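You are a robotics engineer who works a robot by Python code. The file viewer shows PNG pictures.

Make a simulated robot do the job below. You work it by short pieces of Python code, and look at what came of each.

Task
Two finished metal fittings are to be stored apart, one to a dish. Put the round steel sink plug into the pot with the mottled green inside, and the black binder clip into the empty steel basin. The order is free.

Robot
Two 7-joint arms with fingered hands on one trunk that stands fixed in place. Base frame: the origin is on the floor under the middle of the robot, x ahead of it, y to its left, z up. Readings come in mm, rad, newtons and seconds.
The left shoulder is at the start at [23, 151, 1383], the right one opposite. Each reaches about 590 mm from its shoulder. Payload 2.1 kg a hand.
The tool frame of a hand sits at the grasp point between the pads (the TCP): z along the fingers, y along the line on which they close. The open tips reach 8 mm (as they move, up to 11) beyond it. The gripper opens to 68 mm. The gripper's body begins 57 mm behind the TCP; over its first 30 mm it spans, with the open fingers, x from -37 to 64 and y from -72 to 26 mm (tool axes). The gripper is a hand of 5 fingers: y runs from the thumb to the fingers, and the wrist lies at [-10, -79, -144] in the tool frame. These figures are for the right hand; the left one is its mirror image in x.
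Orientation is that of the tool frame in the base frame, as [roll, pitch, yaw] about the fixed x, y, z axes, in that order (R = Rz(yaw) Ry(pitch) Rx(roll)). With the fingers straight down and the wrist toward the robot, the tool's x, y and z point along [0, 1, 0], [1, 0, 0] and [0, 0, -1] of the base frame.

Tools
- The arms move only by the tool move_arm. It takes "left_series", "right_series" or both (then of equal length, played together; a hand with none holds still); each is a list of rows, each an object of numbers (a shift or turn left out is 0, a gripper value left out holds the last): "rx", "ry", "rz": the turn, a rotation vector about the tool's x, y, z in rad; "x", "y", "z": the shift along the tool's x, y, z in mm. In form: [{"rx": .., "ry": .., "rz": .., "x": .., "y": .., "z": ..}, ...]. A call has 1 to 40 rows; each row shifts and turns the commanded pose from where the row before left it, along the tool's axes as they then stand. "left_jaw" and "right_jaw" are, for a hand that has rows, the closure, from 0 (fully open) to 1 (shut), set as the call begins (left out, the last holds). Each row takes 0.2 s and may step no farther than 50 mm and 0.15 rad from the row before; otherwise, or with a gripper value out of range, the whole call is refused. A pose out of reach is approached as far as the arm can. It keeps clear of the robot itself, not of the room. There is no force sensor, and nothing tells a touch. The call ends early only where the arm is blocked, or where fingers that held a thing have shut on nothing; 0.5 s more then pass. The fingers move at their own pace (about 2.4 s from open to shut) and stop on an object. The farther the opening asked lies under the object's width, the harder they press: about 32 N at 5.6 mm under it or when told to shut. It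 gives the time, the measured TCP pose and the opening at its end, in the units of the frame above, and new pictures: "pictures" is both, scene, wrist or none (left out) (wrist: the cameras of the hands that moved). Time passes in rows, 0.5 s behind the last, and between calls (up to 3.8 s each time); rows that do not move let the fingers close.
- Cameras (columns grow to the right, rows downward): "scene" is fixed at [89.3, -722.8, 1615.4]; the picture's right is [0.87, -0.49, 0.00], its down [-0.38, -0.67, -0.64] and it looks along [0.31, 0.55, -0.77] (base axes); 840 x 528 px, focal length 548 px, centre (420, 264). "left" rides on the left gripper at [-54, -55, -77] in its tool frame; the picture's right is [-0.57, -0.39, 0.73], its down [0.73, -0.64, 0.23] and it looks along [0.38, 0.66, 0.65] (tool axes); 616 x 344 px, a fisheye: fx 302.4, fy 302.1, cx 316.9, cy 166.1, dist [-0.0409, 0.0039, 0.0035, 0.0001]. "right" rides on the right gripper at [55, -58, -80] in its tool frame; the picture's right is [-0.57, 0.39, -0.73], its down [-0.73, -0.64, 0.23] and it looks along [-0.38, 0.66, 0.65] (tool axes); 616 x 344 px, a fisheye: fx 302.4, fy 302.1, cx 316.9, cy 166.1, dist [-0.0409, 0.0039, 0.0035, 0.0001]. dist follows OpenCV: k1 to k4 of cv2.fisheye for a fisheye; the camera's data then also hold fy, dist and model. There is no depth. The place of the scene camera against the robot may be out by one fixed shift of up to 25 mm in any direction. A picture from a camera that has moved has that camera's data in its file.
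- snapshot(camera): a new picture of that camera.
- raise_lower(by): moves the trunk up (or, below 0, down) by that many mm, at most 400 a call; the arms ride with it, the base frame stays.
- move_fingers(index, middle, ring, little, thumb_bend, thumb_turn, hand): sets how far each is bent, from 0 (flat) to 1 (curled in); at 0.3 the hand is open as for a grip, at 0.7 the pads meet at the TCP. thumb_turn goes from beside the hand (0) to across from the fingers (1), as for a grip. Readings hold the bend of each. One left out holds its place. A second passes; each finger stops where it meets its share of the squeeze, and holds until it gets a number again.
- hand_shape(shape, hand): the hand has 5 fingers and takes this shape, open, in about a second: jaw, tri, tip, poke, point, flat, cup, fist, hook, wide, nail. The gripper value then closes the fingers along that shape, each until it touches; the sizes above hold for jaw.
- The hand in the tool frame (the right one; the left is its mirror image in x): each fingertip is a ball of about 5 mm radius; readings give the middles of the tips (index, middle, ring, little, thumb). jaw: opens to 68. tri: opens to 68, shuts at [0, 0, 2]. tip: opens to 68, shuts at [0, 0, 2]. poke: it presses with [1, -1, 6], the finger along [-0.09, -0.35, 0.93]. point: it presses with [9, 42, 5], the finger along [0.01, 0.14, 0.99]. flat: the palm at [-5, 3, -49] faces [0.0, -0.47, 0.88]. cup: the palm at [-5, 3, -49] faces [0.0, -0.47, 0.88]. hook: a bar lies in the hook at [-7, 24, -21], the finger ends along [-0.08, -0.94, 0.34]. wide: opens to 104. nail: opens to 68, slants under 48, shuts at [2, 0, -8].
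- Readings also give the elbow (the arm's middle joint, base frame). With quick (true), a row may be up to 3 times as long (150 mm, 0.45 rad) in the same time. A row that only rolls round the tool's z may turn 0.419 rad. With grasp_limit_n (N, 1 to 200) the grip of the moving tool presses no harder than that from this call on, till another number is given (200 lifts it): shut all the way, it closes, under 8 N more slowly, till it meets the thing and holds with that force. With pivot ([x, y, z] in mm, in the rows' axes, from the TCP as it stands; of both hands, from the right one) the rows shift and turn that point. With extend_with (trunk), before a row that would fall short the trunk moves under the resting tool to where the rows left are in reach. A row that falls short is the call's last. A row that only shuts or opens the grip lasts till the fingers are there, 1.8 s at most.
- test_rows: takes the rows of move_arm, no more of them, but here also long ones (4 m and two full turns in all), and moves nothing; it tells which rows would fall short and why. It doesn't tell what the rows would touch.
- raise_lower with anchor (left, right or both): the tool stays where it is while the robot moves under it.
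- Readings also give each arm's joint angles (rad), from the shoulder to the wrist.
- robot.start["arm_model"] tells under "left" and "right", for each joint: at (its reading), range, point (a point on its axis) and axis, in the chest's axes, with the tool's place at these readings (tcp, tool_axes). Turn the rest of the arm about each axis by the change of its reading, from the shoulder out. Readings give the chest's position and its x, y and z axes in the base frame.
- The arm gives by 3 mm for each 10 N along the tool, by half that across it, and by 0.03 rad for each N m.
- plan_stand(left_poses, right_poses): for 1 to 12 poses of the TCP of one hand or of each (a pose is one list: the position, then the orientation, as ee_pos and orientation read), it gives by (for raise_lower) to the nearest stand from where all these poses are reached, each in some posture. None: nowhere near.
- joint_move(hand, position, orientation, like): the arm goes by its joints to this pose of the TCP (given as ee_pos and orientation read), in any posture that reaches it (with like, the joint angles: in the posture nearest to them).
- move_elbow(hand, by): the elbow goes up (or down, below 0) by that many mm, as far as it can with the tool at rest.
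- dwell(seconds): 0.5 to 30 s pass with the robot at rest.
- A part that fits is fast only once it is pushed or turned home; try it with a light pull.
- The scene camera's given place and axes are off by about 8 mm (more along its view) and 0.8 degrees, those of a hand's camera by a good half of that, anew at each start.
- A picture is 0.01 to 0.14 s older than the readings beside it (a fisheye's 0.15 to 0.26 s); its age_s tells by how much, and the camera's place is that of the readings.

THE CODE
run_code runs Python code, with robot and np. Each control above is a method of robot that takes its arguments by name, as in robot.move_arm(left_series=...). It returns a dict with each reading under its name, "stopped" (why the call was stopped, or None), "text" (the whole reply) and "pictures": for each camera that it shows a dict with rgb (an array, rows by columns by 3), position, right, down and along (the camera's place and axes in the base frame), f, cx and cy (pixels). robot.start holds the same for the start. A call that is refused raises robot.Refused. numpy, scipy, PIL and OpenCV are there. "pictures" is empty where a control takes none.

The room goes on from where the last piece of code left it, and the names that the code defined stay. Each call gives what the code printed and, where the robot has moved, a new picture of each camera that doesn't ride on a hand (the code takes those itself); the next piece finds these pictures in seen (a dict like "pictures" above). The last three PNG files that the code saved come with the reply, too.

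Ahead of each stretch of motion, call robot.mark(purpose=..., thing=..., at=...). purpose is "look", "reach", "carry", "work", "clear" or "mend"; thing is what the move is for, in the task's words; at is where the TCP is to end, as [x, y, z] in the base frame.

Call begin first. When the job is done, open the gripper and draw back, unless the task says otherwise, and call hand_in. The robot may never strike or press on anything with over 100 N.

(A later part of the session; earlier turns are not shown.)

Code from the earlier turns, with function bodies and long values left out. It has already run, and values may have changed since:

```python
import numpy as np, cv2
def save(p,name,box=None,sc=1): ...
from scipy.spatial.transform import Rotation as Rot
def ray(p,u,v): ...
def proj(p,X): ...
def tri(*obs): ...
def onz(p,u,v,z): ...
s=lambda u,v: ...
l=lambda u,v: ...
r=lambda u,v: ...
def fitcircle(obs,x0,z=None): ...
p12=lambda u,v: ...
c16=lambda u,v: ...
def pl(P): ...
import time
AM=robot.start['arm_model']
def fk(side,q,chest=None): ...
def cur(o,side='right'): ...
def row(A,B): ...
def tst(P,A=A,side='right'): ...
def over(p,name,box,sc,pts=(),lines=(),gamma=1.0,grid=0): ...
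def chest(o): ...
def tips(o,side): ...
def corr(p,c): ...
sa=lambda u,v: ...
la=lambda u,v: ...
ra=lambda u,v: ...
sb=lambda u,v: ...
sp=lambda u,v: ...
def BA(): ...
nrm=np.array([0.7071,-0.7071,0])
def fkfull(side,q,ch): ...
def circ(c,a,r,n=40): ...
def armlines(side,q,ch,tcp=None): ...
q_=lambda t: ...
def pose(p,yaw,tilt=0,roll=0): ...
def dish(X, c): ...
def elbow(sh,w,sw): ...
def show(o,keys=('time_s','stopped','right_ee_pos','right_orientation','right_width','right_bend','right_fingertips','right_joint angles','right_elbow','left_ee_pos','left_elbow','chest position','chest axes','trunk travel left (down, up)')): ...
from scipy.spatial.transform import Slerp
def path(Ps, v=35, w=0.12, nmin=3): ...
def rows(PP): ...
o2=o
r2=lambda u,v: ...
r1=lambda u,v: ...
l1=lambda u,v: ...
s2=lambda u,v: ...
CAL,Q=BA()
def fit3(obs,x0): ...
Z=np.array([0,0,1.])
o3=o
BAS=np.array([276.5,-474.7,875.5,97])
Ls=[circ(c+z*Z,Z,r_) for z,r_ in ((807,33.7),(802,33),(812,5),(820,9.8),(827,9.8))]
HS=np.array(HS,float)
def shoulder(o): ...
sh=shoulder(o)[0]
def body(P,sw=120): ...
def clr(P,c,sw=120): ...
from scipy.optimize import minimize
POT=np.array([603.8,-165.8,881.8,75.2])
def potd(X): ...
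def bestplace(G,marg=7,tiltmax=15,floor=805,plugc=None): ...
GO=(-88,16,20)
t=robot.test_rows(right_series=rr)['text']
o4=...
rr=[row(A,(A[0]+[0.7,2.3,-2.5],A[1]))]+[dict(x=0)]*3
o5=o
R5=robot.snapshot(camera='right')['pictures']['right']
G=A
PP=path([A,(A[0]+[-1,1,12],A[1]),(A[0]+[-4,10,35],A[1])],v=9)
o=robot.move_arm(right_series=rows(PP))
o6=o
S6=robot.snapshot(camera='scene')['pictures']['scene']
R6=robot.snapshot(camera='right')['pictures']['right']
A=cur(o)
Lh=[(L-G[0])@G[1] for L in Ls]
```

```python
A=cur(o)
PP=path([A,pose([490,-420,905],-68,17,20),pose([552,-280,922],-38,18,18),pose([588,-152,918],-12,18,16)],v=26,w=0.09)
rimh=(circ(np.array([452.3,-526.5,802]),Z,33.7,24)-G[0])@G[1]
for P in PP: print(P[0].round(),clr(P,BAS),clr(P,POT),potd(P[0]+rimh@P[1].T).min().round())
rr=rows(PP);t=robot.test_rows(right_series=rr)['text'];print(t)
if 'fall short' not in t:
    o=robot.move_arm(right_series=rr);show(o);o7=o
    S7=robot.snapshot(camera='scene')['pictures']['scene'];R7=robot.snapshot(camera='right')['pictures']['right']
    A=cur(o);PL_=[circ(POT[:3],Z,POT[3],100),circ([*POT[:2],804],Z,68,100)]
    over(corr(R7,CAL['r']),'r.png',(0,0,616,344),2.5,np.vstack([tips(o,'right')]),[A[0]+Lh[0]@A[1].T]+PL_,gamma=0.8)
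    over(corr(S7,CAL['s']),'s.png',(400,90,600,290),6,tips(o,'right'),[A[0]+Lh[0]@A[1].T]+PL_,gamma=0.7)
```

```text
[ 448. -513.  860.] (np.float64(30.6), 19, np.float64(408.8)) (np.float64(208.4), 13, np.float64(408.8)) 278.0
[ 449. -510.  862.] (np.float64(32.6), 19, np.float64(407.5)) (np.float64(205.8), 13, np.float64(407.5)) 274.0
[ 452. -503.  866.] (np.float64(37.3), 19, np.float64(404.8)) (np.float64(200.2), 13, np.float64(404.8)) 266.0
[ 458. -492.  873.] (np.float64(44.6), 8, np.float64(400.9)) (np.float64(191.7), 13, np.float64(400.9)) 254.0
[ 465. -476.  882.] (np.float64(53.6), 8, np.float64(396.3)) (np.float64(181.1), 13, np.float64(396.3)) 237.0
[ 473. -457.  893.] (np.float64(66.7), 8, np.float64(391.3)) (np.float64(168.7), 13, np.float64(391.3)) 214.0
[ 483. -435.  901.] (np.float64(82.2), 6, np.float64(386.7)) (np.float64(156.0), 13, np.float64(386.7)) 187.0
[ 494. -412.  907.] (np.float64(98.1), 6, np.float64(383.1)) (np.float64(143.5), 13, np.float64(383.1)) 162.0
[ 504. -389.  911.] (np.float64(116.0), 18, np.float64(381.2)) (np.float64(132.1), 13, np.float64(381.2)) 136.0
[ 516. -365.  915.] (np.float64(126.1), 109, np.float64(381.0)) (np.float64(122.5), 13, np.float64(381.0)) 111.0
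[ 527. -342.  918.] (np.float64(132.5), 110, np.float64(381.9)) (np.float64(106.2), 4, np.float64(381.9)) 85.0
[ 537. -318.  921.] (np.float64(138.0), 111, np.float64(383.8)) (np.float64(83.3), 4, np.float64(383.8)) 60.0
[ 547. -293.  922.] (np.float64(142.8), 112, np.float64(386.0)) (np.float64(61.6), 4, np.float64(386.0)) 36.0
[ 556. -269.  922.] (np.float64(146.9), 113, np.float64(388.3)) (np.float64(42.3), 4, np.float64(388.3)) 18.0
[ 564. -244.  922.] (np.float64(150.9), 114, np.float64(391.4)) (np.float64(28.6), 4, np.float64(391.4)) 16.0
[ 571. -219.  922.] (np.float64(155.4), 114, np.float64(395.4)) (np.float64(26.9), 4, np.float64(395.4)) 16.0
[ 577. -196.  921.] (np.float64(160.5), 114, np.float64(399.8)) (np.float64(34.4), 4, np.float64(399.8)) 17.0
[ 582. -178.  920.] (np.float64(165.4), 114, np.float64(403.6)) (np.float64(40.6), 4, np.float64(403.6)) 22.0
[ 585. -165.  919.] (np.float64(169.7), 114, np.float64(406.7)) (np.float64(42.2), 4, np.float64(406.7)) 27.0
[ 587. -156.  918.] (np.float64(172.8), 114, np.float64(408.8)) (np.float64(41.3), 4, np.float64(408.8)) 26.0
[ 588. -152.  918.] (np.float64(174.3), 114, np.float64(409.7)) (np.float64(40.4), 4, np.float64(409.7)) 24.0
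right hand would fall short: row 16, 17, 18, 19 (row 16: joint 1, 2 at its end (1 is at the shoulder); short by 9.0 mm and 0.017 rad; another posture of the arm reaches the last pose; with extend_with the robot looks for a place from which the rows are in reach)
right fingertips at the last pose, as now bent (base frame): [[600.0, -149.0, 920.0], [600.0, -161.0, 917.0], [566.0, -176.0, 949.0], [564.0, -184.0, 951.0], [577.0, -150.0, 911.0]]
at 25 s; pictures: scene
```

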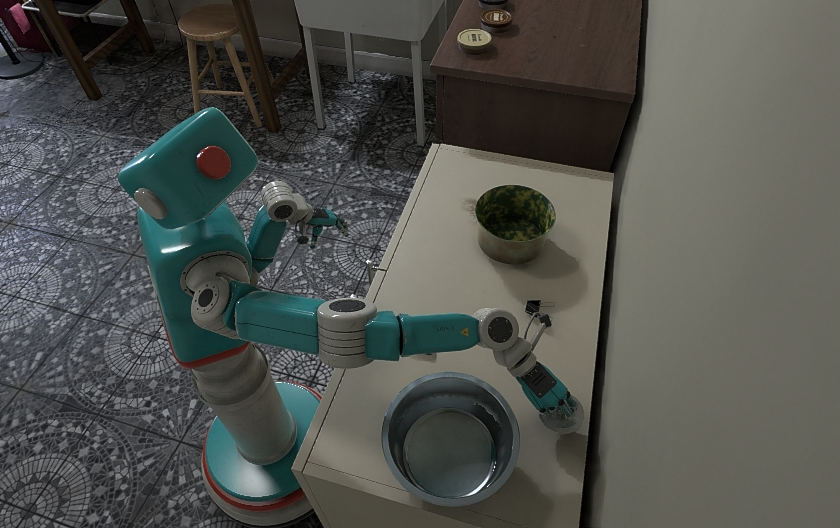

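```python
ch=chest(o);q0=np.array(o['right_joint angles']);off=cur(o)[0]-fkfull('right',q0,ch)[0];print(off,Rot.from_matrix(cur(o)[1].T@fkfull('right',q0,ch)[1]).as_rotvec())
ch=(ch[0]+off,ch[1]);rng=np.array(AM['right']['range'])
def ik(P,q,it=30):
    q=np.array(q,float)
    for _ in range(it):
        X,R,p,a=fkfull('right',q,ch);e=np.r_[(P[0]-X)/300,Rot.from_matrix(P[1]@R.T).as_rotvec()]
        if np.linalg.norm(e)<1e-4:break
        J=np.vstack([np.cross(a,X-p).T/300,a.T]);dq=J.T@np.linalg.solve(J@J.T+1e-4*np.eye(6),e)
        q=np.clip(q+dq*min(1,0.3/np.abs(dq).max()),rng[:,0],rng[:,1])
    return q,np.linalg.norm(e)
CLIP=np.array([548,-335,835,35.])
def world(q,plug=True):
    X,R,p,a=fkfull('right',q,ch)
    pts=np.vstack([X+HS[:,:3]@R.T,p[5]+(p[3]-p[5])*np.linspace(.15,1,8)[:,None],p[3],p[1]+(p[3]-p[1])*np.linspace(.4,.9,3)[:,None]]);rad=np.r_[HS[:,3],np.full(8,38),58,np.full(3,45)]
    if plug: pts=np.vstack([pts,X+rimh@R.T]);rad=np.r_[rad,np.zeros(len(rimh))]
    n=pts@nrm;tt=pts@np.array([.7071,.7071,0])
    cab=np.sqrt(np.maximum(pts[:,2]-801,0)**2+np.maximum(310-n,0)**2+np.maximum(-228-tt,0)**2)
    return X,R,np.array([(dish(pts,BAS)-rad).min(),(dish(pts,POT)-rad).min(),(dish(pts,CLIP)-rad).min(),(cab-rad).min(),(748-n-rad).min()]),p[3]
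def sim(qa,qb,v=False,n=21):
    out=[world(qa+(qb-qa)*t) for t in np.linspace(0,1,n)];X=np.array([k[0] for k in out]);C=np.array([k[2] for k in out])
    d=X[-1]-X[0];s_=np.clip((X-X[0])@d/(d@d),0,1);dev=np.linalg.norm(X-X[0]-s_[:,None]*d,axis=1)
    tl_=[np.degrees(np.arccos(min(1,(k[1]@G[1].T@Z)[2]))) for k in out]
    if v:
        for k,a in zip(out,tl_): print(k[0].round(),k[2].round(),k[3].round(),round(a))
    return dict(dev=round(dev.max()),sink=round(min(X[0,2],X[-1,2])-X[:,2].min()),len=round(np.linalg.norm(np.diff(X,axis=0),axis=1).sum()),clr=C.min(0).round().tolist(),tilt=round(max(tl_)))
def family(P):
    sols=[]
    for j3 in np.arange(-2.5,2.6,0.35):
        for j5 in (-1.5,0,1.5):
            q,e=ik(P,[1.7,0.3,j3,0.9,j5,-0.9,1.0],60)
            if e<1e-3 and q[5]<0 and not any(np.abs(q-s_).max()<0.2 for s_ in sols): sols.append(q)
    return sorted(sols,key=lambda q:q[2])
E=pose([575,-185,935],-18,20,16)
FAM=family(E)
for q in FAM: print(q.round(2),world(q)[3].round(),sim(q0,q))
```

```text
[ 2.00846838 -2.94518333 -1.81321199] [-0.00421168  0.00034315 -0.00106195]
[ 2.31  0.49 -2.22  0.96  1.63 -0.65  0.95] [ 247. -237. 1020.] {'dev': 234, 'sink': 200, 'len': 1009, 'clr': [-38.0, -6.0, -12.0, -40.0, 34.0], 'tilt': 40}
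[ 2.19  0.55 -1.9   0.96  1.39 -0.78  0.93] [ 251. -245. 1002.] {'dev': 228, 'sink': 182, 'len': 981, 'clr': [-38.0, -3.0, -10.0, -22.0, 34.0], 'tilt': 36}
[ 2.06  0.57 -1.62  0.96  1.2  -0.89  0.89] [ 256. -248.  985.] {'dev': 224, 'sink': 171, 'len': 963, 'clr': [-38.0, 0.0, -11.0, -16.0, 34.0], 'tilt': 33}
[ 1.95  0.56 -1.37  0.96  1.05 -0.98  0.84] [ 260. -247.  970.] {'dev': 223, 'sink': 165, 'len': 954, 'clr': [-37.0, 1.0, -11.0, -12.0, 34.0], 'tilt': 31}
[ 1.85  0.53 -1.14  0.96  0.91 -1.06  0.78] [ 264. -243.  956.] {'dev': 223, 'sink': 162, 'len': 950, 'clr': [-38.0, -2.0, -10.0, -12.0, 34.0], 'tilt': 30}
[ 1.71  0.44 -0.75  0.96  0.65 -1.19  0.64] [ 272. -230.  935.] {'dev': 227, 'sink': 163, 'len': 955, 'clr': [-39.0, -5.0, -10.0, -13.0, 34.0], 'tilt': 28}
[ 1.62  0.31 -0.42  0.96  0.41 -1.27  0.5 ] [ 278. -210.  920.] {'dev': 233, 'sink': 169, 'len': 971, 'clr': [-36.0, -6.0, -11.0, -24.0, 34.0], 'tilt': 27}
[ 1.58  0.19 -0.15  0.96  0.19 -1.31  0.36] [ 282. -190.  914.] {'dev': 240, 'sink': 176, 'len': 991, 'clr': [-38.0, -6.0, -11.0, -36.0, 34.0], 'tilt': 27}
[ 1.58  0.08  0.08  0.96 -0.01 -1.32  0.23] [ 285. -171.  913.] {'dev': 246, 'sink': 181, 'len': 1009, 'clr': [-38.0, -6.0, -12.0, -44.0, 34.0], 'tilt': 26}
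[ 1.6  -0.02  0.29  0.96 -0.18 -1.31  0.12] [ 286. -155.  916.] {'dev': 250, 'sink': 184, 'len': 1024, 'clr': [-36.0, -6.0, -12.0, -49.0, 33.0], 'tilt': 25}
[ 1.68 -0.18  0.65  0.96 -0.47 -1.25 -0.07] [ 285. -129.  929.] {'dev': 257, 'sink': 183, 'len': 1050, 'clr': [-35.0, -5.0, -11.0, -55.0, 32.0], 'tilt': 22}
[ 1.81 -0.29  1.03  0.96 -0.75 -1.14 -0.23] [ 281. -110.  950.] {'dev': 264, 'sink': 177, 'len': 1077, 'clr': [-37.0, -6.0, -10.0, -54.0, 31.0], 'tilt': 21}
[ 1.9  -0.33  1.26  0.96 -0.91 -1.06 -0.31] [ 277. -104.  965.] {'dev': 270, 'sink': 172, 'len': 1100, 'clr': [-41.0, -5.0, -10.0, -51.0, 30.0], 'tilt': 20}
[ 2.02 -0.35  1.53  0.96 -1.09 -0.96 -0.39] [ 272. -101.  983.] {'dev': 282, 'sink': 166, 'len': 1139, 'clr': [-39.0, -4.0, -7.0, -47.0, 28.0], 'tilt': 21}
[ 2.14 -0.34  1.81  0.96 -1.29 -0.84 -0.45] [ 267. -103. 1002.] {'dev': 302, 'sink': 163, 'len': 1199, 'clr': [-37.0, -2.0, -8.0, -40.0, 27.0], 'tilt': 23}
[ 2.26 -0.3   2.08  0.96 -1.5  -0.72 -0.48] [ 261. -109. 1019.] {'dev': 329, 'sink': 169, 'len': 1286, 'clr': [-35.0, -0.0, -6.0, -33.0, 25.0], 'tilt': 25}
at 25 s; pictures: none, as the robot has not moved
```

```python
def follow(PP,q):
    out=[np.array(q,float)]
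    for P in PP[1:]: out.append(ik(P,out[-1])[0])
    return out
print(follow(path([cur(o2),cur(o3)],v=10),o2['right_joint angles'])[-1].round(2),o3['right_joint angles'])
print(follow(path([cur(o3),cur(o4)],v=10),o3['right_joint angles'])[-1].round(2),o4['right_joint angles'])
print(follow(path([cur(o5),cur(o6)],v=10),o5['right_joint angles'])[-1].round(2),o6['right_joint angles'])
up=G[1].T@Z
def cost(x,v=False):
    qa,qb=x[:7],x[7:];c=0
    a=[world(q0+(qa-q0)*t) for t in np.linspace(0,1,5)];b=[world(qa+(qb-qa)*t) for t in np.linspace(0,1,7)]
    al=a+b[1:];X=np.array([k[0] for k in al]+[E[0]]);Rs=[k[1] for k in al]+[E[1]]
    L=np.linalg.norm(np.diff(X,axis=0),axis=1).sum();T=sum(np.arccos(np.clip((np.trace(p.T@r_)-1)/2,-1,1)) for p,r_ in zip(Rs,Rs[1:]))
    Xb=np.array([k[0] for k in b]);Cb=np.array([k[2] for k in b]);Ca=np.array([k[2] for k in a[1:]])
    pen=(np.maximum(55-Cb,0)**2).sum()+(np.maximum(28-Ca,0)**2).sum()+max(min(Xb[0,2],Xb[-1,2])-Xb[:,2].min()-15,0)**2
    pen+=sum(max(np.degrees(np.arccos(min(1,(k[1]@up)[2])))-20,0)**2 for k in al)
    if v: print(L,T,pen)
    return L+60*T+0.3*pen
x0=np.r_[[-0.2,1.7,0.7,1.6,1.2,-1.5,1.2],[1.9,1.1,-1.3,1.6,1.2,-1.5,1.2]]
bd=[(a+.12,b-.12) for a,b in rng]*2;bd[7]=(1.3,2.6);bd[8]=(0.3,1.2)
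t0=time.time();Rr=minimize(cost,x0,bounds=bd,method='L-BFGS-B',options={'maxiter':80});print(time.time()-t0)
cost(Rr.x,True);qa,qb=Rr.x[:7],Rr.x[7:];print(qa.round(2),qb.round(2));print(sim(q0,qa,True,6));print(sim(qa,qb,True,11))
```

```text
[-0.37  2.01  0.5   1.39  1.23 -1.4   1.27] [-0.37, 2.009, 0.497, 1.384, 1.234, -1.391, 1.269]
[-1.12  2.28  0.68  0.52  1.38 -0.78  1.57] [-1.103, 2.278, 0.663, 0.539, 1.365, -0.787, 1.593]
[-0.87  2.22  0.6   0.78  1.25 -0.91  1.67] [-0.866, 2.222, 0.595, 0.787, 1.244, -0.915, 1.677]
3.4789512157440186
490.6313486225294 1.66514296728194 48.8253915965103
[ 0.43  1.8  -0.14  1.95  1.07 -0.67  1.56] [ 2.41  1.2  -1.84  1.81  1.17 -0.99  1.13]
[ 448. -513.  860.] [ 30. 208. 117.  37.  34.] [ 202. -318.  980.] 0
[ 442. -503.  882.] [ 35. 214. 134.  59.  46.] [ 173. -331.  999.] 2
[ 434. -481.  892.] [ 28. 215. 122.  67.  66.] [ 142. -343. 1008.] 4
[ 429. -444.  894.] [ 27. 211. 100.  68.  96.] [ 114. -353. 1005.] 7
[ 427. -390.  897.] [ 42. 174.  78.  68. 136.] [  93. -361.  994.] 12
[ 421. -321.  907.] [ 70. 128.  79.  76. 186.] [  80. -366.  978.] 17
{'dev': 25, 'sink': 0, 'len': 212, 'clr': [27.0, 128.0, 78.0, 37.0, 34.0], 'tilt': 17}
[ 421. -321.  907.] [ 70. 128.  79.  76. 186.] [  80. -366.  978.] 17
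[ 418. -331.  902.] [ 60. 136.  78.  70. 181.] [  76. -369.  964.] 18
[ 418. -333.  896.] [ 53. 137.  74.  64. 179.] [  77. -371.  950.] 19
[ 422. -328.  892.] [ 54. 130.  68.  59. 179.] [  83. -372.  939.] 20
[ 429. -316.  890.] [ 57. 117.  62.  57. 181.] [  93. -371.  931.] 20
[ 436. -301.  892.] [ 56. 102.  59.  60. 186.] [ 106. -369.  928.] 19
[ 444. -285.  897.] [ 51.  86.  62.  66. 192.] [ 119. -366.  930.] 17
[ 451. -268.  907.] [ 48.  73.  69.  76. 199.] [ 132. -362.  937.] 14
[ 455. -255.  919.] [ 51.  65.  81.  90. 206.] [ 142. -358.  949.] 10
[ 458. -247.  934.] [ 61.  66.  96. 106. 213.] [ 149. -353.  965.] 6
[ 458. -244.  952.] [ 77.  75. 114. 120. 215.] [ 152. -347.  983.] 7
{'dev': 29, 'sink': 17, 'len': 149, 'clr': [48.0, 65.0, 59.0, 57.0, 179.0], 'tilt': 20}
at 25 s; pictures: none, as the robot has not moved
```

```python
A=cur(o)
def first(x): 
    A1=pose(x[:3]*100,*(x[3:6]*30));mid=(np.array([0.35*A1[0][0]+0.65*A[0][0],0.35*A1[0][1]+0.65*A[0][1],0.7*A1[0][2]+0.3*A[0][2]]),Slerp([0,1],Rot.from_matrix([A[1],A1[1]]))(0.35).as_matrix())
    return [A,mid,A1]
cache={}
def qa_of(x):
    k=tuple(x[:6])
    if k not in cache:
        Ps=first(x);q=q0.copy()
        for a_,b_,n in((Ps[0],Ps[1],4),(Ps[1],Ps[2],8)):
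            sl=Slerp([0,1],Rot.from_matrix([a_[1],b_[1]]))
            for t in np.arange(1,n+1)/n:
                P=(a_[0]+t*(b_[0]-a_[0]),sl(t).as_matrix())
                for _ in range(4):
                    X,R,p,a=fkfull('right',q,ch);e=np.r_[(P[0]-X)/300,Rot.from_matrix(P[1]@R.T).as_rotvec()]
                    J=np.vstack([np.cross(a,X-p).T/300,a.T]);q=q+J.T@np.linalg.solve(J@J.T+1e-4*np.eye(6),e)
        cache[k]=q
    return cache[k]
def cost2(x,v=False):
    qa,qb=qa_of(x),x[6:]
    b=[world(qa+(qb-qa)*t) for t in np.linspace(0,1,9)]
    X=np.array([A[0]]+[k[0] for k in b]+[E[0]]);Rs=[A[1]]+[k[1] for k in b]+[E[1]]
    L=np.linalg.norm(np.diff(X,axis=0),axis=1).sum();T=sum(np.arccos(np.clip((np.trace(p.T@r_)-1)/2,-1,1)) for p,r_ in zip(Rs,Rs[1:]))
    Xb=X[1:-1];Cb=np.array([k[2] for k in b])
    pen=(np.maximum(72-Cb,0)**2).sum()+max(min(Xb[0,2],Xb[-1,2])-Xb[:,2].min()-18,0)**2
    pen+=sum(max(np.degrees(np.arccos(min(1,(k[1]@up)[2])))-20,0)**2 for k in b)
    if v: print(L,T,pen)
    return L+60*T+0.3*pen
x0=np.r_[[4.2,-3.3,9.3,-1.0,1.0,0.6],qb]
bd2=[(None,None)]*6+bd[7:]
Rr=minimize(cost2,x0,bounds=bd2,method='L-BFGS-B',options={'maxiter':80,'eps':1e-5})
cost2(Rr.x,True);xs=Rr.x;qa,qb=qa_of(xs),xs[6:];print(xs[:3]*100,xs[3:6]*30,qa.round(2),qb.round(2));print(sim(qa,qb,True,11))
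PP=path(first(xs),v=26,w=0.1)
for q in follow(PP,q0): k=world(q);print(q.round(2),k[0].round(),k[2].round())
B=world(qb)[:2]
print('then')
for q in follow(path([B,pose([588,-152,918],-12,18,16),pose([589,-144,831],-9,11,10)],v=30),qb): k=world(q);print(q.round(2),k[0].round(),k[2].round(),k[3].round())
print(robot.test_rows(right_series=rows(PP))['text'])
```

```text
660.9071985777674 1.567179256619382 135.00531077076607
[ 318.37045498 -300.06901338  982.99376098] [-47.31242827  21.96943344  11.2538121 ] [ 0.39  1.81  0.54  2.27  1.21 -1.71  1.44] [ 2.6   1.2  -1.55  1.97  1.38 -1.53  1.13]
[ 318. -300.  983.] [103. 223. 207. 134. 274.] [  74. -362.  995.] 10
[ 316. -311.  977.] [ 91. 227. 204. 121. 269.] [  69. -366.  980.] 5
[ 318. -315.  971.] [ 82. 225. 198. 106. 265.] [  69. -369.  965.] 2
[ 324. -312.  966.] [ 78. 216. 191.  94. 261.] [  75. -371.  953.] 3
[ 333. -304.  964.] [ 81. 204. 183.  86. 259.] [  85. -371.  945.] 6
[ 343. -290.  967.] [ 71. 191. 178.  83. 260.] [  98. -370.  942.] 8
[ 353. -274.  973.] [ 64. 178. 178.  86. 264.] [ 111. -367.  945.] 7
[ 361. -257.  983.] [ 63. 170. 183.  94. 270.] [ 123. -363.  953.] 6
[ 367. -242.  995.] [ 69. 167. 192. 108. 278.] [ 132. -359.  967.] 3
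[ 370. -231. 1010.] [ 82. 171. 206. 121. 286.] [ 136. -353.  984.] 1
[ 370. -224. 1026.] [101. 180. 221. 132. 291.] [ 135. -347. 1004.] 6
{'dev': 30, 'sink': 18, 'len': 156, 'clr': [63.0, 167.0, 178.0, 83.0, 259.0], 'tilt': 10}
[-0.87  2.22  0.6   0.79  1.24 -0.92  1.68] [ 448. -513.  860.] [ 30. 208. 117.  37.  34.]
[-0.82  2.21  0.59  0.84  1.23 -0.93  1.68] [ 446. -510.  865.] [ 33. 208. 120.  42.  38.]
[-0.72  2.17  0.56  0.94  1.18 -0.97  1.69] [ 442. -504.  876.] [ 33. 208. 128.  54.  45.]
[-0.59  2.13  0.54  1.08  1.12 -1.04  1.68] [ 435. -493.  893.] [ 29. 208. 132.  70.  58.]
[-0.43  2.08  0.51  1.24  1.08 -1.12  1.65] [ 426. -477.  914.] [ 25. 211. 133.  91.  76.]
[-0.29  2.04  0.5   1.38  1.04 -1.2   1.61] [ 415. -460.  931.] [ 36. 215. 137. 108.  95.]
[-0.16  1.99  0.49  1.51  1.02 -1.29  1.58] [ 404. -442.  944.] [ 48. 219. 142. 120. 115.]
[-0.04  1.94  0.47  1.65  1.   -1.36  1.54] [ 393. -423.  953.] [ 57. 224. 147. 129. 136.]
[ 0.07  1.89  0.47  1.78  1.   -1.44  1.49] [ 381. -403.  962.] [ 66. 227. 154. 135. 159.]
[ 0.16  1.85  0.48  1.9   1.02 -1.52  1.45] [ 368. -382.  970.] [ 75. 223. 163. 134. 183.]
[ 0.24  1.82  0.5   2.01  1.05 -1.59  1.42] [ 354. -359.  976.] [ 83. 221. 174. 132. 208.]
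[ 0.31  1.8   0.52  2.12  1.1  -1.66  1.41] [ 340. -335.  980.] [ 91. 221. 187. 131. 234.]
[ 0.34  1.79  0.55  2.2   1.15 -1.7   1.42] [ 329. -317.  982.] [ 97. 222. 197. 131. 255.]
[ 0.36  1.8   0.56  2.25  1.19 -1.72  1.43] [ 322. -305.  983.] [101. 223. 204. 132. 268.]
[ 0.37  1.8   0.57  2.27  1.21 -1.73  1.44] [ 318. -300.  983.] [103. 223. 207. 133. 274.]
then
[ 2.6   1.2  -1.55  1.97  1.38 -1.53  1.13] [ 370. -224. 1026.] [101. 180. 221. 132. 291.] [ 135. -347. 1004.]
[ 2.58  1.17 -1.56  1.94  1.37 -1.5   1.13] [ 379. -222. 1026.] [102. 174. 217. 133. 286.] [ 140. -344. 1007.]
[ 2.55  1.11 -1.58  1.86  1.34 -1.45  1.12] [ 398. -216. 1025.] [105. 160. 210. 134. 277.] [ 151. -338. 1012.]
[ 2.49  1.03 -1.6   1.74  1.31 -1.38  1.1 ] [ 426. -208. 1022.] [108. 140. 199. 135. 263.] [ 167. -326. 1017.]
[ 2.42  0.91 -1.63  1.58  1.29 -1.28  1.06] [ 462. -198. 1016.] [113. 118. 186. 136. 245.] [ 189. -310. 1021.]
[ 2.35  0.8  -1.64  1.4   1.28 -1.18  1.01] [ 496. -188. 1005.] [117. 101. 174. 135. 228.] [ 210. -291. 1020.]
[ 2.27  0.69 -1.65  1.22  1.29 -1.09  0.94] [ 525. -179.  992.] [122.  87. 164. 134. 214.] [ 228. -271. 1016.]
[ 2.2   0.59 -1.65  1.05  1.31 -1.01  0.87] [ 550. -171.  977.] [127.  72. 155. 132. 202.] [ 244. -252. 1010.]
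[ 2.14  0.5  -1.64  0.89  1.34 -0.94  0.79] [ 568. -164.  961.] [133.  56. 147. 129. 194.] [ 256. -235. 1001.]
[ 2.08  0.44 -1.63  0.78  1.37 -0.89  0.72] [ 581. -158.  943.] [136.  43. 141. 118. 189.] [ 265. -222.  991.]
[ 2.03  0.42 -1.63  0.75  1.37 -0.84  0.7 ] [ 587. -153.  924.] [134.  30. 135.  99. 188.] [ 269. -218.  982.]
[ 1.99  0.4  -1.64  0.74  1.37 -0.83  0.69] [ 588. -150.  903.] [133.  22. 129.  78. 190.] [ 272. -215.  974.]
[ 1.94  0.38 -1.65  0.71  1.37 -0.82  0.67] [ 589. -147.  875.] [132.  19. 123.  49. 190.] [ 275. -209.  963.]
[ 1.9   0.35 -1.66  0.68  1.37 -0.8   0.65] [ 589. -145.  853.] [132.  13. 122.  26. 191.] [ 278. -204.  954.]
[ 1.87  0.33 -1.66  0.64  1.38 -0.79  0.63] [ 589. -144.  838.] [134.  13. 122.  10. 191.] [ 280. -200.  947.]
[ 1.85  0.32 -1.67  0.63  1.38 -0.79  0.62] [ 589. -144.  831.] [135.   8. 120.   3. 191.] [ 281. -198.  944.]
every row is in reach
right fingertips at the last pose, as now bent (base frame): [[331.0, -305.0, 985.0], [324.0, -314.0, 983.0], [288.0, -303.0, 1015.0], [281.0, -308.0, 1017.0], [312.0, -293.0, 975.0]]
at 25 s; pictures: scene
```

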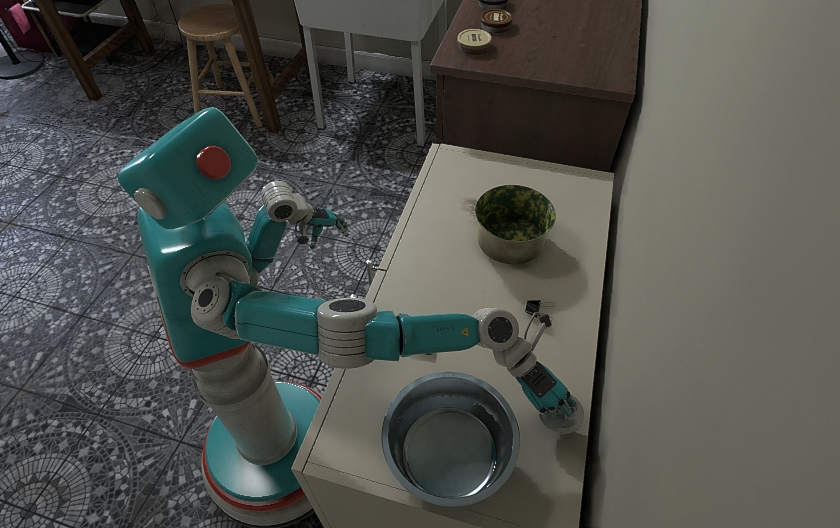

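```python
def cost2(x,v=False):
    qa,qb=qa_of(x),x[6:]
    b=[world(qa+(qb-qa)*t) for t in np.linspace(0,1,9)]
    X=np.array([A[0]]+[k[0] for k in b]+[E[0]]);Rs=[A[1]]+[k[1] for k in b]+[E[1]]
    L=np.linalg.norm(np.diff(X,axis=0),axis=1).sum();T=sum(np.arccos(np.clip((np.trace(p.T@r_)-1)/2,-1,1)) for p,r_ in zip(Rs,Rs[1:]))
    Xb=X[1:-1];Cb=np.array([k[2] for k in b])
    pen=(np.maximum(np.array([53,80,80,75,80])-Cb,0)**2).sum()+max(min(Xb[0,2],Xb[-1,2])-Xb[:,2].min()-22,0)**2+(np.maximum(925-Xb[:,2],0)**2).sum()
    pen+=sum(max(np.degrees(np.arccos(min(1,(k[1]@up)[2])))-16,0)**2 for k in b)
    if v: print(L,T,pen)
    return L+60*T+0.3*pen
x0=np.r_[[4.1,-3.3,9.4,-1.3,1.0,0.5],[2.41,1.2,-1.7,1.81,1.2,-1.1,1.13]]
Rr=minimize(cost2,x0,bounds=bd2,method='L-BFGS-B',options={'maxiter':120,'eps':1e-5})
cost2(Rr.x,True);xs=Rr.x;print(xs[:3]*100,xs[3:6]*30)
PP=path(first(xs),v=24,w=0.1)
QQ=follow(PP,q0)
for q in QQ: k=world(q);print(q.round(2),k[0].round(),k[2].round())
qa,qb=QQ[-1],xs[6:];print(qb.round(2));print(sim(qa,qb,True,11))
print(robot.test_rows(right_series=rows(PP))['text'])
```

```text
537.582941043177 1.470781388277911 39.95318591656437
[ 368.89908645 -362.88924673  976.85049459] [-45.30225201  21.02734809  16.52790006]
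[-0.87  2.22  0.6   0.79  1.24 -0.92  1.68] [ 448. -513.  860.] [ 30. 208. 117.  37.  34.]
[-0.83  2.21  0.59  0.82  1.23 -0.93  1.66] [ 447. -511.  866.] [ 34. 209. 121.  43.  37.]
[-0.74  2.18  0.57  0.91  1.2  -0.95  1.65] [ 444. -506.  879.] [ 36. 210. 131.  56.  42.]
[-0.61  2.14  0.56  1.02  1.16 -1.    1.62] [ 439. -497.  897.] [ 33. 213. 134.  75.  52.]
[-0.47  2.09  0.54  1.15  1.12 -1.05  1.57] [ 433. -484.  917.] [ 33. 217. 136.  94.  65.]
[-0.35  2.05  0.53  1.26  1.09 -1.1   1.53] [ 425. -471.  933.] [ 41. 221. 139. 110.  80.]
[-0.23  2.    0.52  1.38  1.07 -1.15  1.48] [ 418. -456.  945.] [ 50. 226. 141. 121.  95.]
[-0.11  1.93  0.52  1.51  1.05 -1.19  1.4 ] [ 409. -439.  955.] [ 59. 232. 145. 131. 113.]
[ 0.01  1.86  0.52  1.62  1.05 -1.25  1.32] [ 399. -420.  964.] [ 67. 228. 150. 132. 133.]
[ 0.11  1.79  0.53  1.74  1.06 -1.31  1.24] [ 388. -400.  971.] [ 75. 222. 155. 126. 155.]
[ 0.19  1.73  0.54  1.83  1.07 -1.37  1.18] [ 379. -381.  975.] [ 80. 217. 160. 116. 175.]
[ 0.23  1.69  0.56  1.9   1.08 -1.4   1.15] [ 372. -369.  977.] [ 82. 214. 164. 109. 188.]
[ 0.25  1.68  0.57  1.93  1.09 -1.42  1.14] [ 369. -363.  977.] [ 83. 212. 165. 106. 194.]
[ 2.6   1.2  -2.03  1.9   1.2  -1.04  1.18]
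[ 369. -363.  977.] [ 83. 212. 165. 106. 194.] [  86. -369.  965.] 6
[ 371. -365.  962.] [ 67. 207. 153.  95. 192.] [  84. -370.  954.] 3
[ 378. -359.  948.] [ 55. 194. 138.  84. 191.] [  86. -371.  943.] 2
[ 388. -346.  936.] [ 55. 175. 122.  76. 191.] [  94. -371.  935.] 5
[ 401. -328.  929.] [ 61. 152. 107.  71. 195.] [ 104. -369.  930.] 7
[ 413. -305.  926.] [ 53. 129.  98.  71. 201.] [ 116. -367.  930.] 8
[ 423. -282.  926.] [ 49. 107.  96.  76. 210.] [ 127. -364.  935.] 7
[ 431. -261.  929.] [ 51.  91. 100.  86. 219.] [ 137. -360.  945.] 6
[ 437. -245.  934.] [ 58.  82. 107. 100. 228.] [ 144. -356.  959.] 3
[ 439. -237.  940.] [ 72.  80. 114. 115. 233.] [ 146. -352.  976.] 3
[ 440. -239.  948.] [ 90.  84. 121. 123. 232.] [ 142. -348.  995.] 6
{'dev': 39, 'sink': 23, 'len': 186, 'clr': [49.0, 80.0, 96.0, 71.0, 191.0], 'tilt': 8}
every row is in reach
right fingertips at the last pose, as now bent (base frame): [[381.0, -367.0, 980.0], [375.0, -377.0, 976.0], [337.0, -370.0, 1007.0], [331.0, -376.0, 1008.0], [362.0, -356.0, 969.0]]
at 25 s; pictures: scene
```

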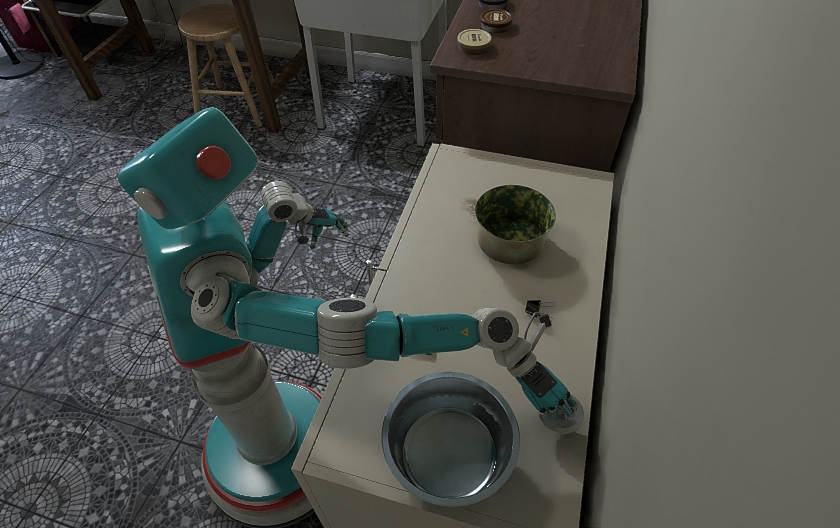

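```python
robot.mark(purpose='carry',thing='round steel sink plug',at=[589,-145,831])
o=robot.move_arm(right_series=rows(PP));show(o);o7=o
R7=robot.snapshot(camera='right')['pictures']['right']
def sync(o):
    global ch,q0,sh
    c=chest(o);q0=np.array(o['right_joint angles']);ch=(c[0]+cur(o)[0]-fkfull('right',q0,c)[0],c[1]);sh=shoulder(o)[0]
sync(o);A=cur(o)
print(sim(q0,qb,True,11))
over(corr(R7,CAL['r']),'r.png',(0,0,616,344),2.5,np.vstack([tips(o,'right')]),[A[0]+Lh[0]@A[1].T],gamma=0.8)
```

```text
time_s 28.4
stopped None
right_ee_pos [368.9, -362.8, 975.9]
right_orientation [2.761, -0.271, 0.887]
right_width 15.2
right_bend [0.63, 0.61, 1.0, 1.0, 0.61, 1.0]
right_fingertips [[6.7, 10.5, 2.4], [-5.0, 12.0, 2.1], [-17.4, -3.1, -42.5], [-23.3, -4.2, -46.3], [0.3, -13.1, 1.2]]
right_joint angles [0.237, 1.672, 0.572, 1.93, 1.087, -1.424, 1.145]
right_elbow [80.9, -366.2, 964.7]
left_ee_pos [300.8, 71.7, 738.6]
left_elbow [104.8, 112.5, 717.8]
chest position [46.5, -1.2, 932.7]
chest axes [[0.9815, 0.0004, -0.1916], [0.0, 1.0, 0.0021], [0.1916, -0.002, 0.9815]]
trunk travel left (down, up) [-171.0, 732.0]
[ 369. -363.  976.] [ 82. 212. 165. 105. 194.] [  86. -369.  964.] 6
[ 371. -365.  961.] [ 66. 206. 153.  94. 192.] [  84. -371.  953.] 3
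[ 378. -359.  947.] [ 55. 194. 138.  84. 191.] [  87. -372.  943.] 2
[ 388. -346.  936.] [ 55. 175. 121.  76. 192.] [  94. -371.  935.] 5
[ 401. -327.  929.] [ 60. 152. 107.  71. 195.] [ 104. -370.  930.] 7
[ 413. -305.  925.] [ 53. 128.  98.  71. 202.] [ 116. -367.  930.] 8
[ 423. -281.  926.] [ 49. 107.  96.  76. 210.] [ 128. -364.  935.] 7
[ 431. -261.  929.] [ 50.  91. 100.  86. 220.] [ 137. -360.  945.] 6
[ 436. -245.  934.] [ 58.  82. 107. 100. 228.] [ 144. -356.  959.] 3
[ 439. -237.  941.] [ 72.  80. 115. 116. 233.] [ 146. -352.  976.] 3
[ 439. -239.  949.] [ 90.  85. 121. 124. 232.] [ 141. -348.  995.] 6
{'dev': 39, 'sink': 24, 'len': 185, 'clr': [49.0, 80.0, 96.0, 71.0, 191.0], 'tilt': 8}
at 28 s; pictures: scene, r.png
```

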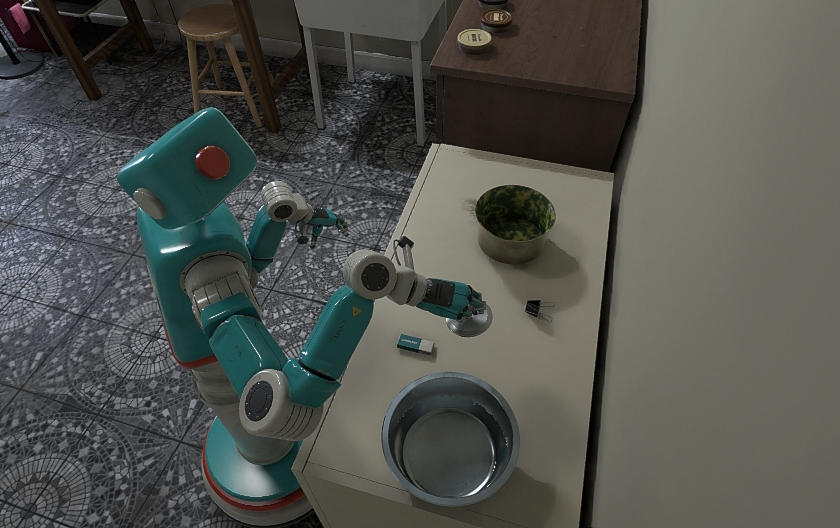

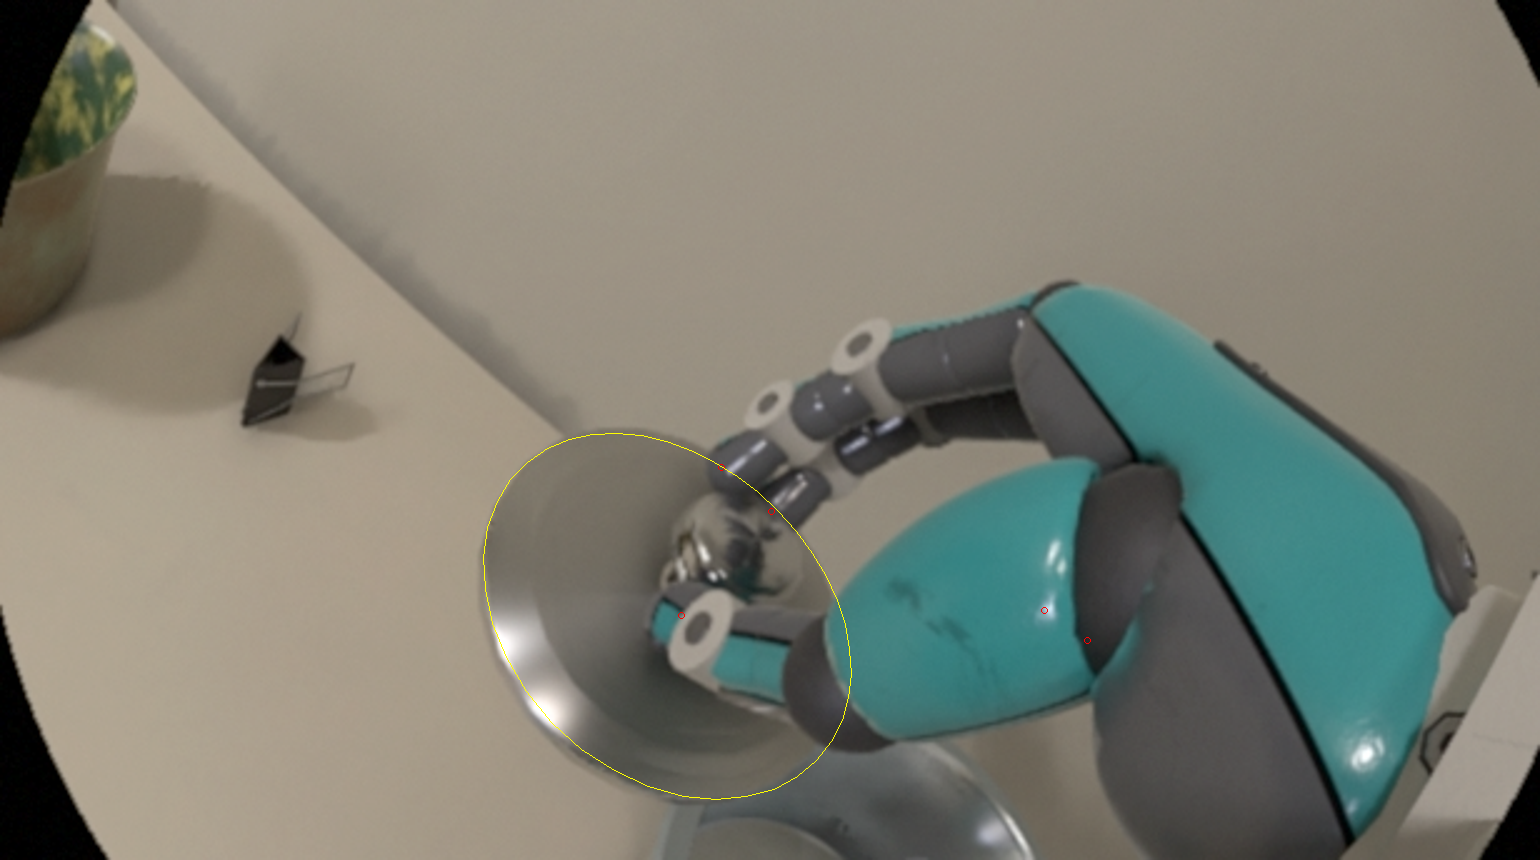

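```python
B=world(qb)[:2];b_=pl(B)
o=robot.joint_move(hand='right',position=b_[:3],orientation=b_[3:],like=[float(x) for x in qb]);show(o);o8=o
R8=robot.snapshot(camera='right')['pictures']['right'];sync(o);A=cur(o)
PL_=[circ(POT[:3],Z,POT[3],100),circ([*POT[:2],804],Z,68,100)]
over(corr(R8,CAL['r']),'r.png',(0,0,616,344),2.5,np.vstack([tips(o,'right')]),[A[0]+Lh[0]@A[1].T]+PL_,gamma=0.8)
```

```text
time_s 32.0
stopped None
right_ee_pos [437.4, -238.9, 949.8]
right_orientation [2.774, -0.265, 1.337]
right_width 14.7
right_bend [0.63, 0.61, 1.0, 1.0, 0.62, 1.0]
right_fingertips [[5.0, 11.4, 2.3], [-4.7, 11.9, 2.7], [-17.4, -3.1, -42.5], [-23.3, -4.2, -46.3], [0.6, -12.9, 1.5]]
right_joint angles [2.513, 1.216, -1.92, 1.899, 1.19, -1.077, 1.162]
right_elbow [139.6, -347.2, 987.7]
left_ee_pos [300.8, 71.7, 738.6]
left_elbow [104.8, 112.5, 717.8]
chest position [46.9, -0.9, 932.5]
chest axes [[0.9814, 0.0003, -0.1921], [0.0, 1.0, 0.0017], [0.1921, -0.0017, 0.9814]]
trunk travel left (down, up) [-171.0, 732.0]
at 32 s; pictures: scene, r.png
```

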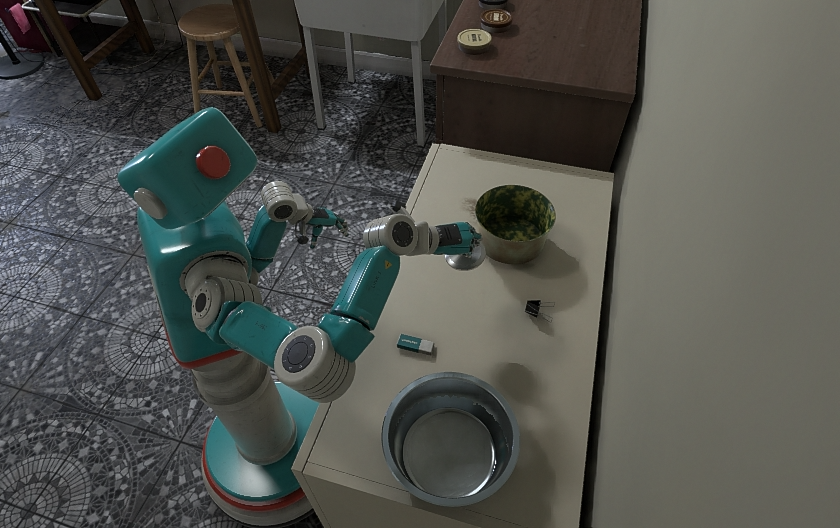

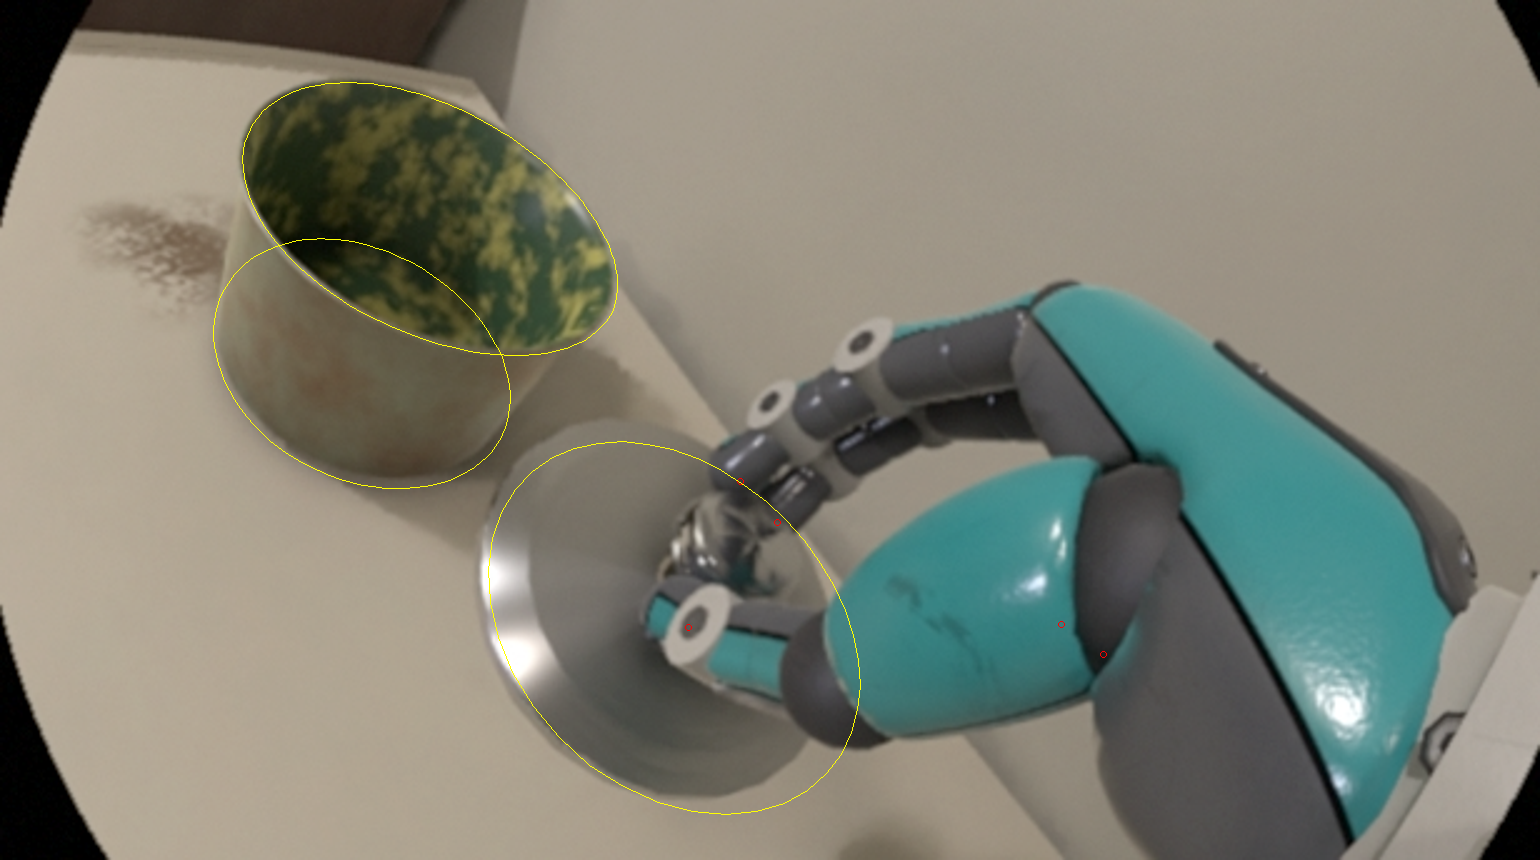

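```python
over(Q['S'],'s.png',(465,175,565,275),11,(),[circ([*POT[:2],804],Z,66,100),circ([*POT[:2],801],Z,68,100)],gamma=0.5)
over(corr(R8,CAL['r']),'r.png',(80,20,260,200),6,(),[circ([*POT[:2],804],Z,66,100)],gamma=0.5)
print(bestplace(G,marg=8,tiltmax=10,floor=804,plugc=(rimh,up)))
```

```text
[(array([ 589.9, -145. ,  833.4,   -9.8,   11.3,   10.6]), np.float64(812.8), np.float64(806.8), np.float64(10.0), np.float64(8.0), 1, 417), (array([ 589.9, -145. ,  833.4,   -9.8,   11.3,   10.6]), np.float64(812.8), np.float64(806.8), np.float64(10.0), np.float64(8.0), 42, 417)]
at 32 s; pictures: s.png, r.png
```

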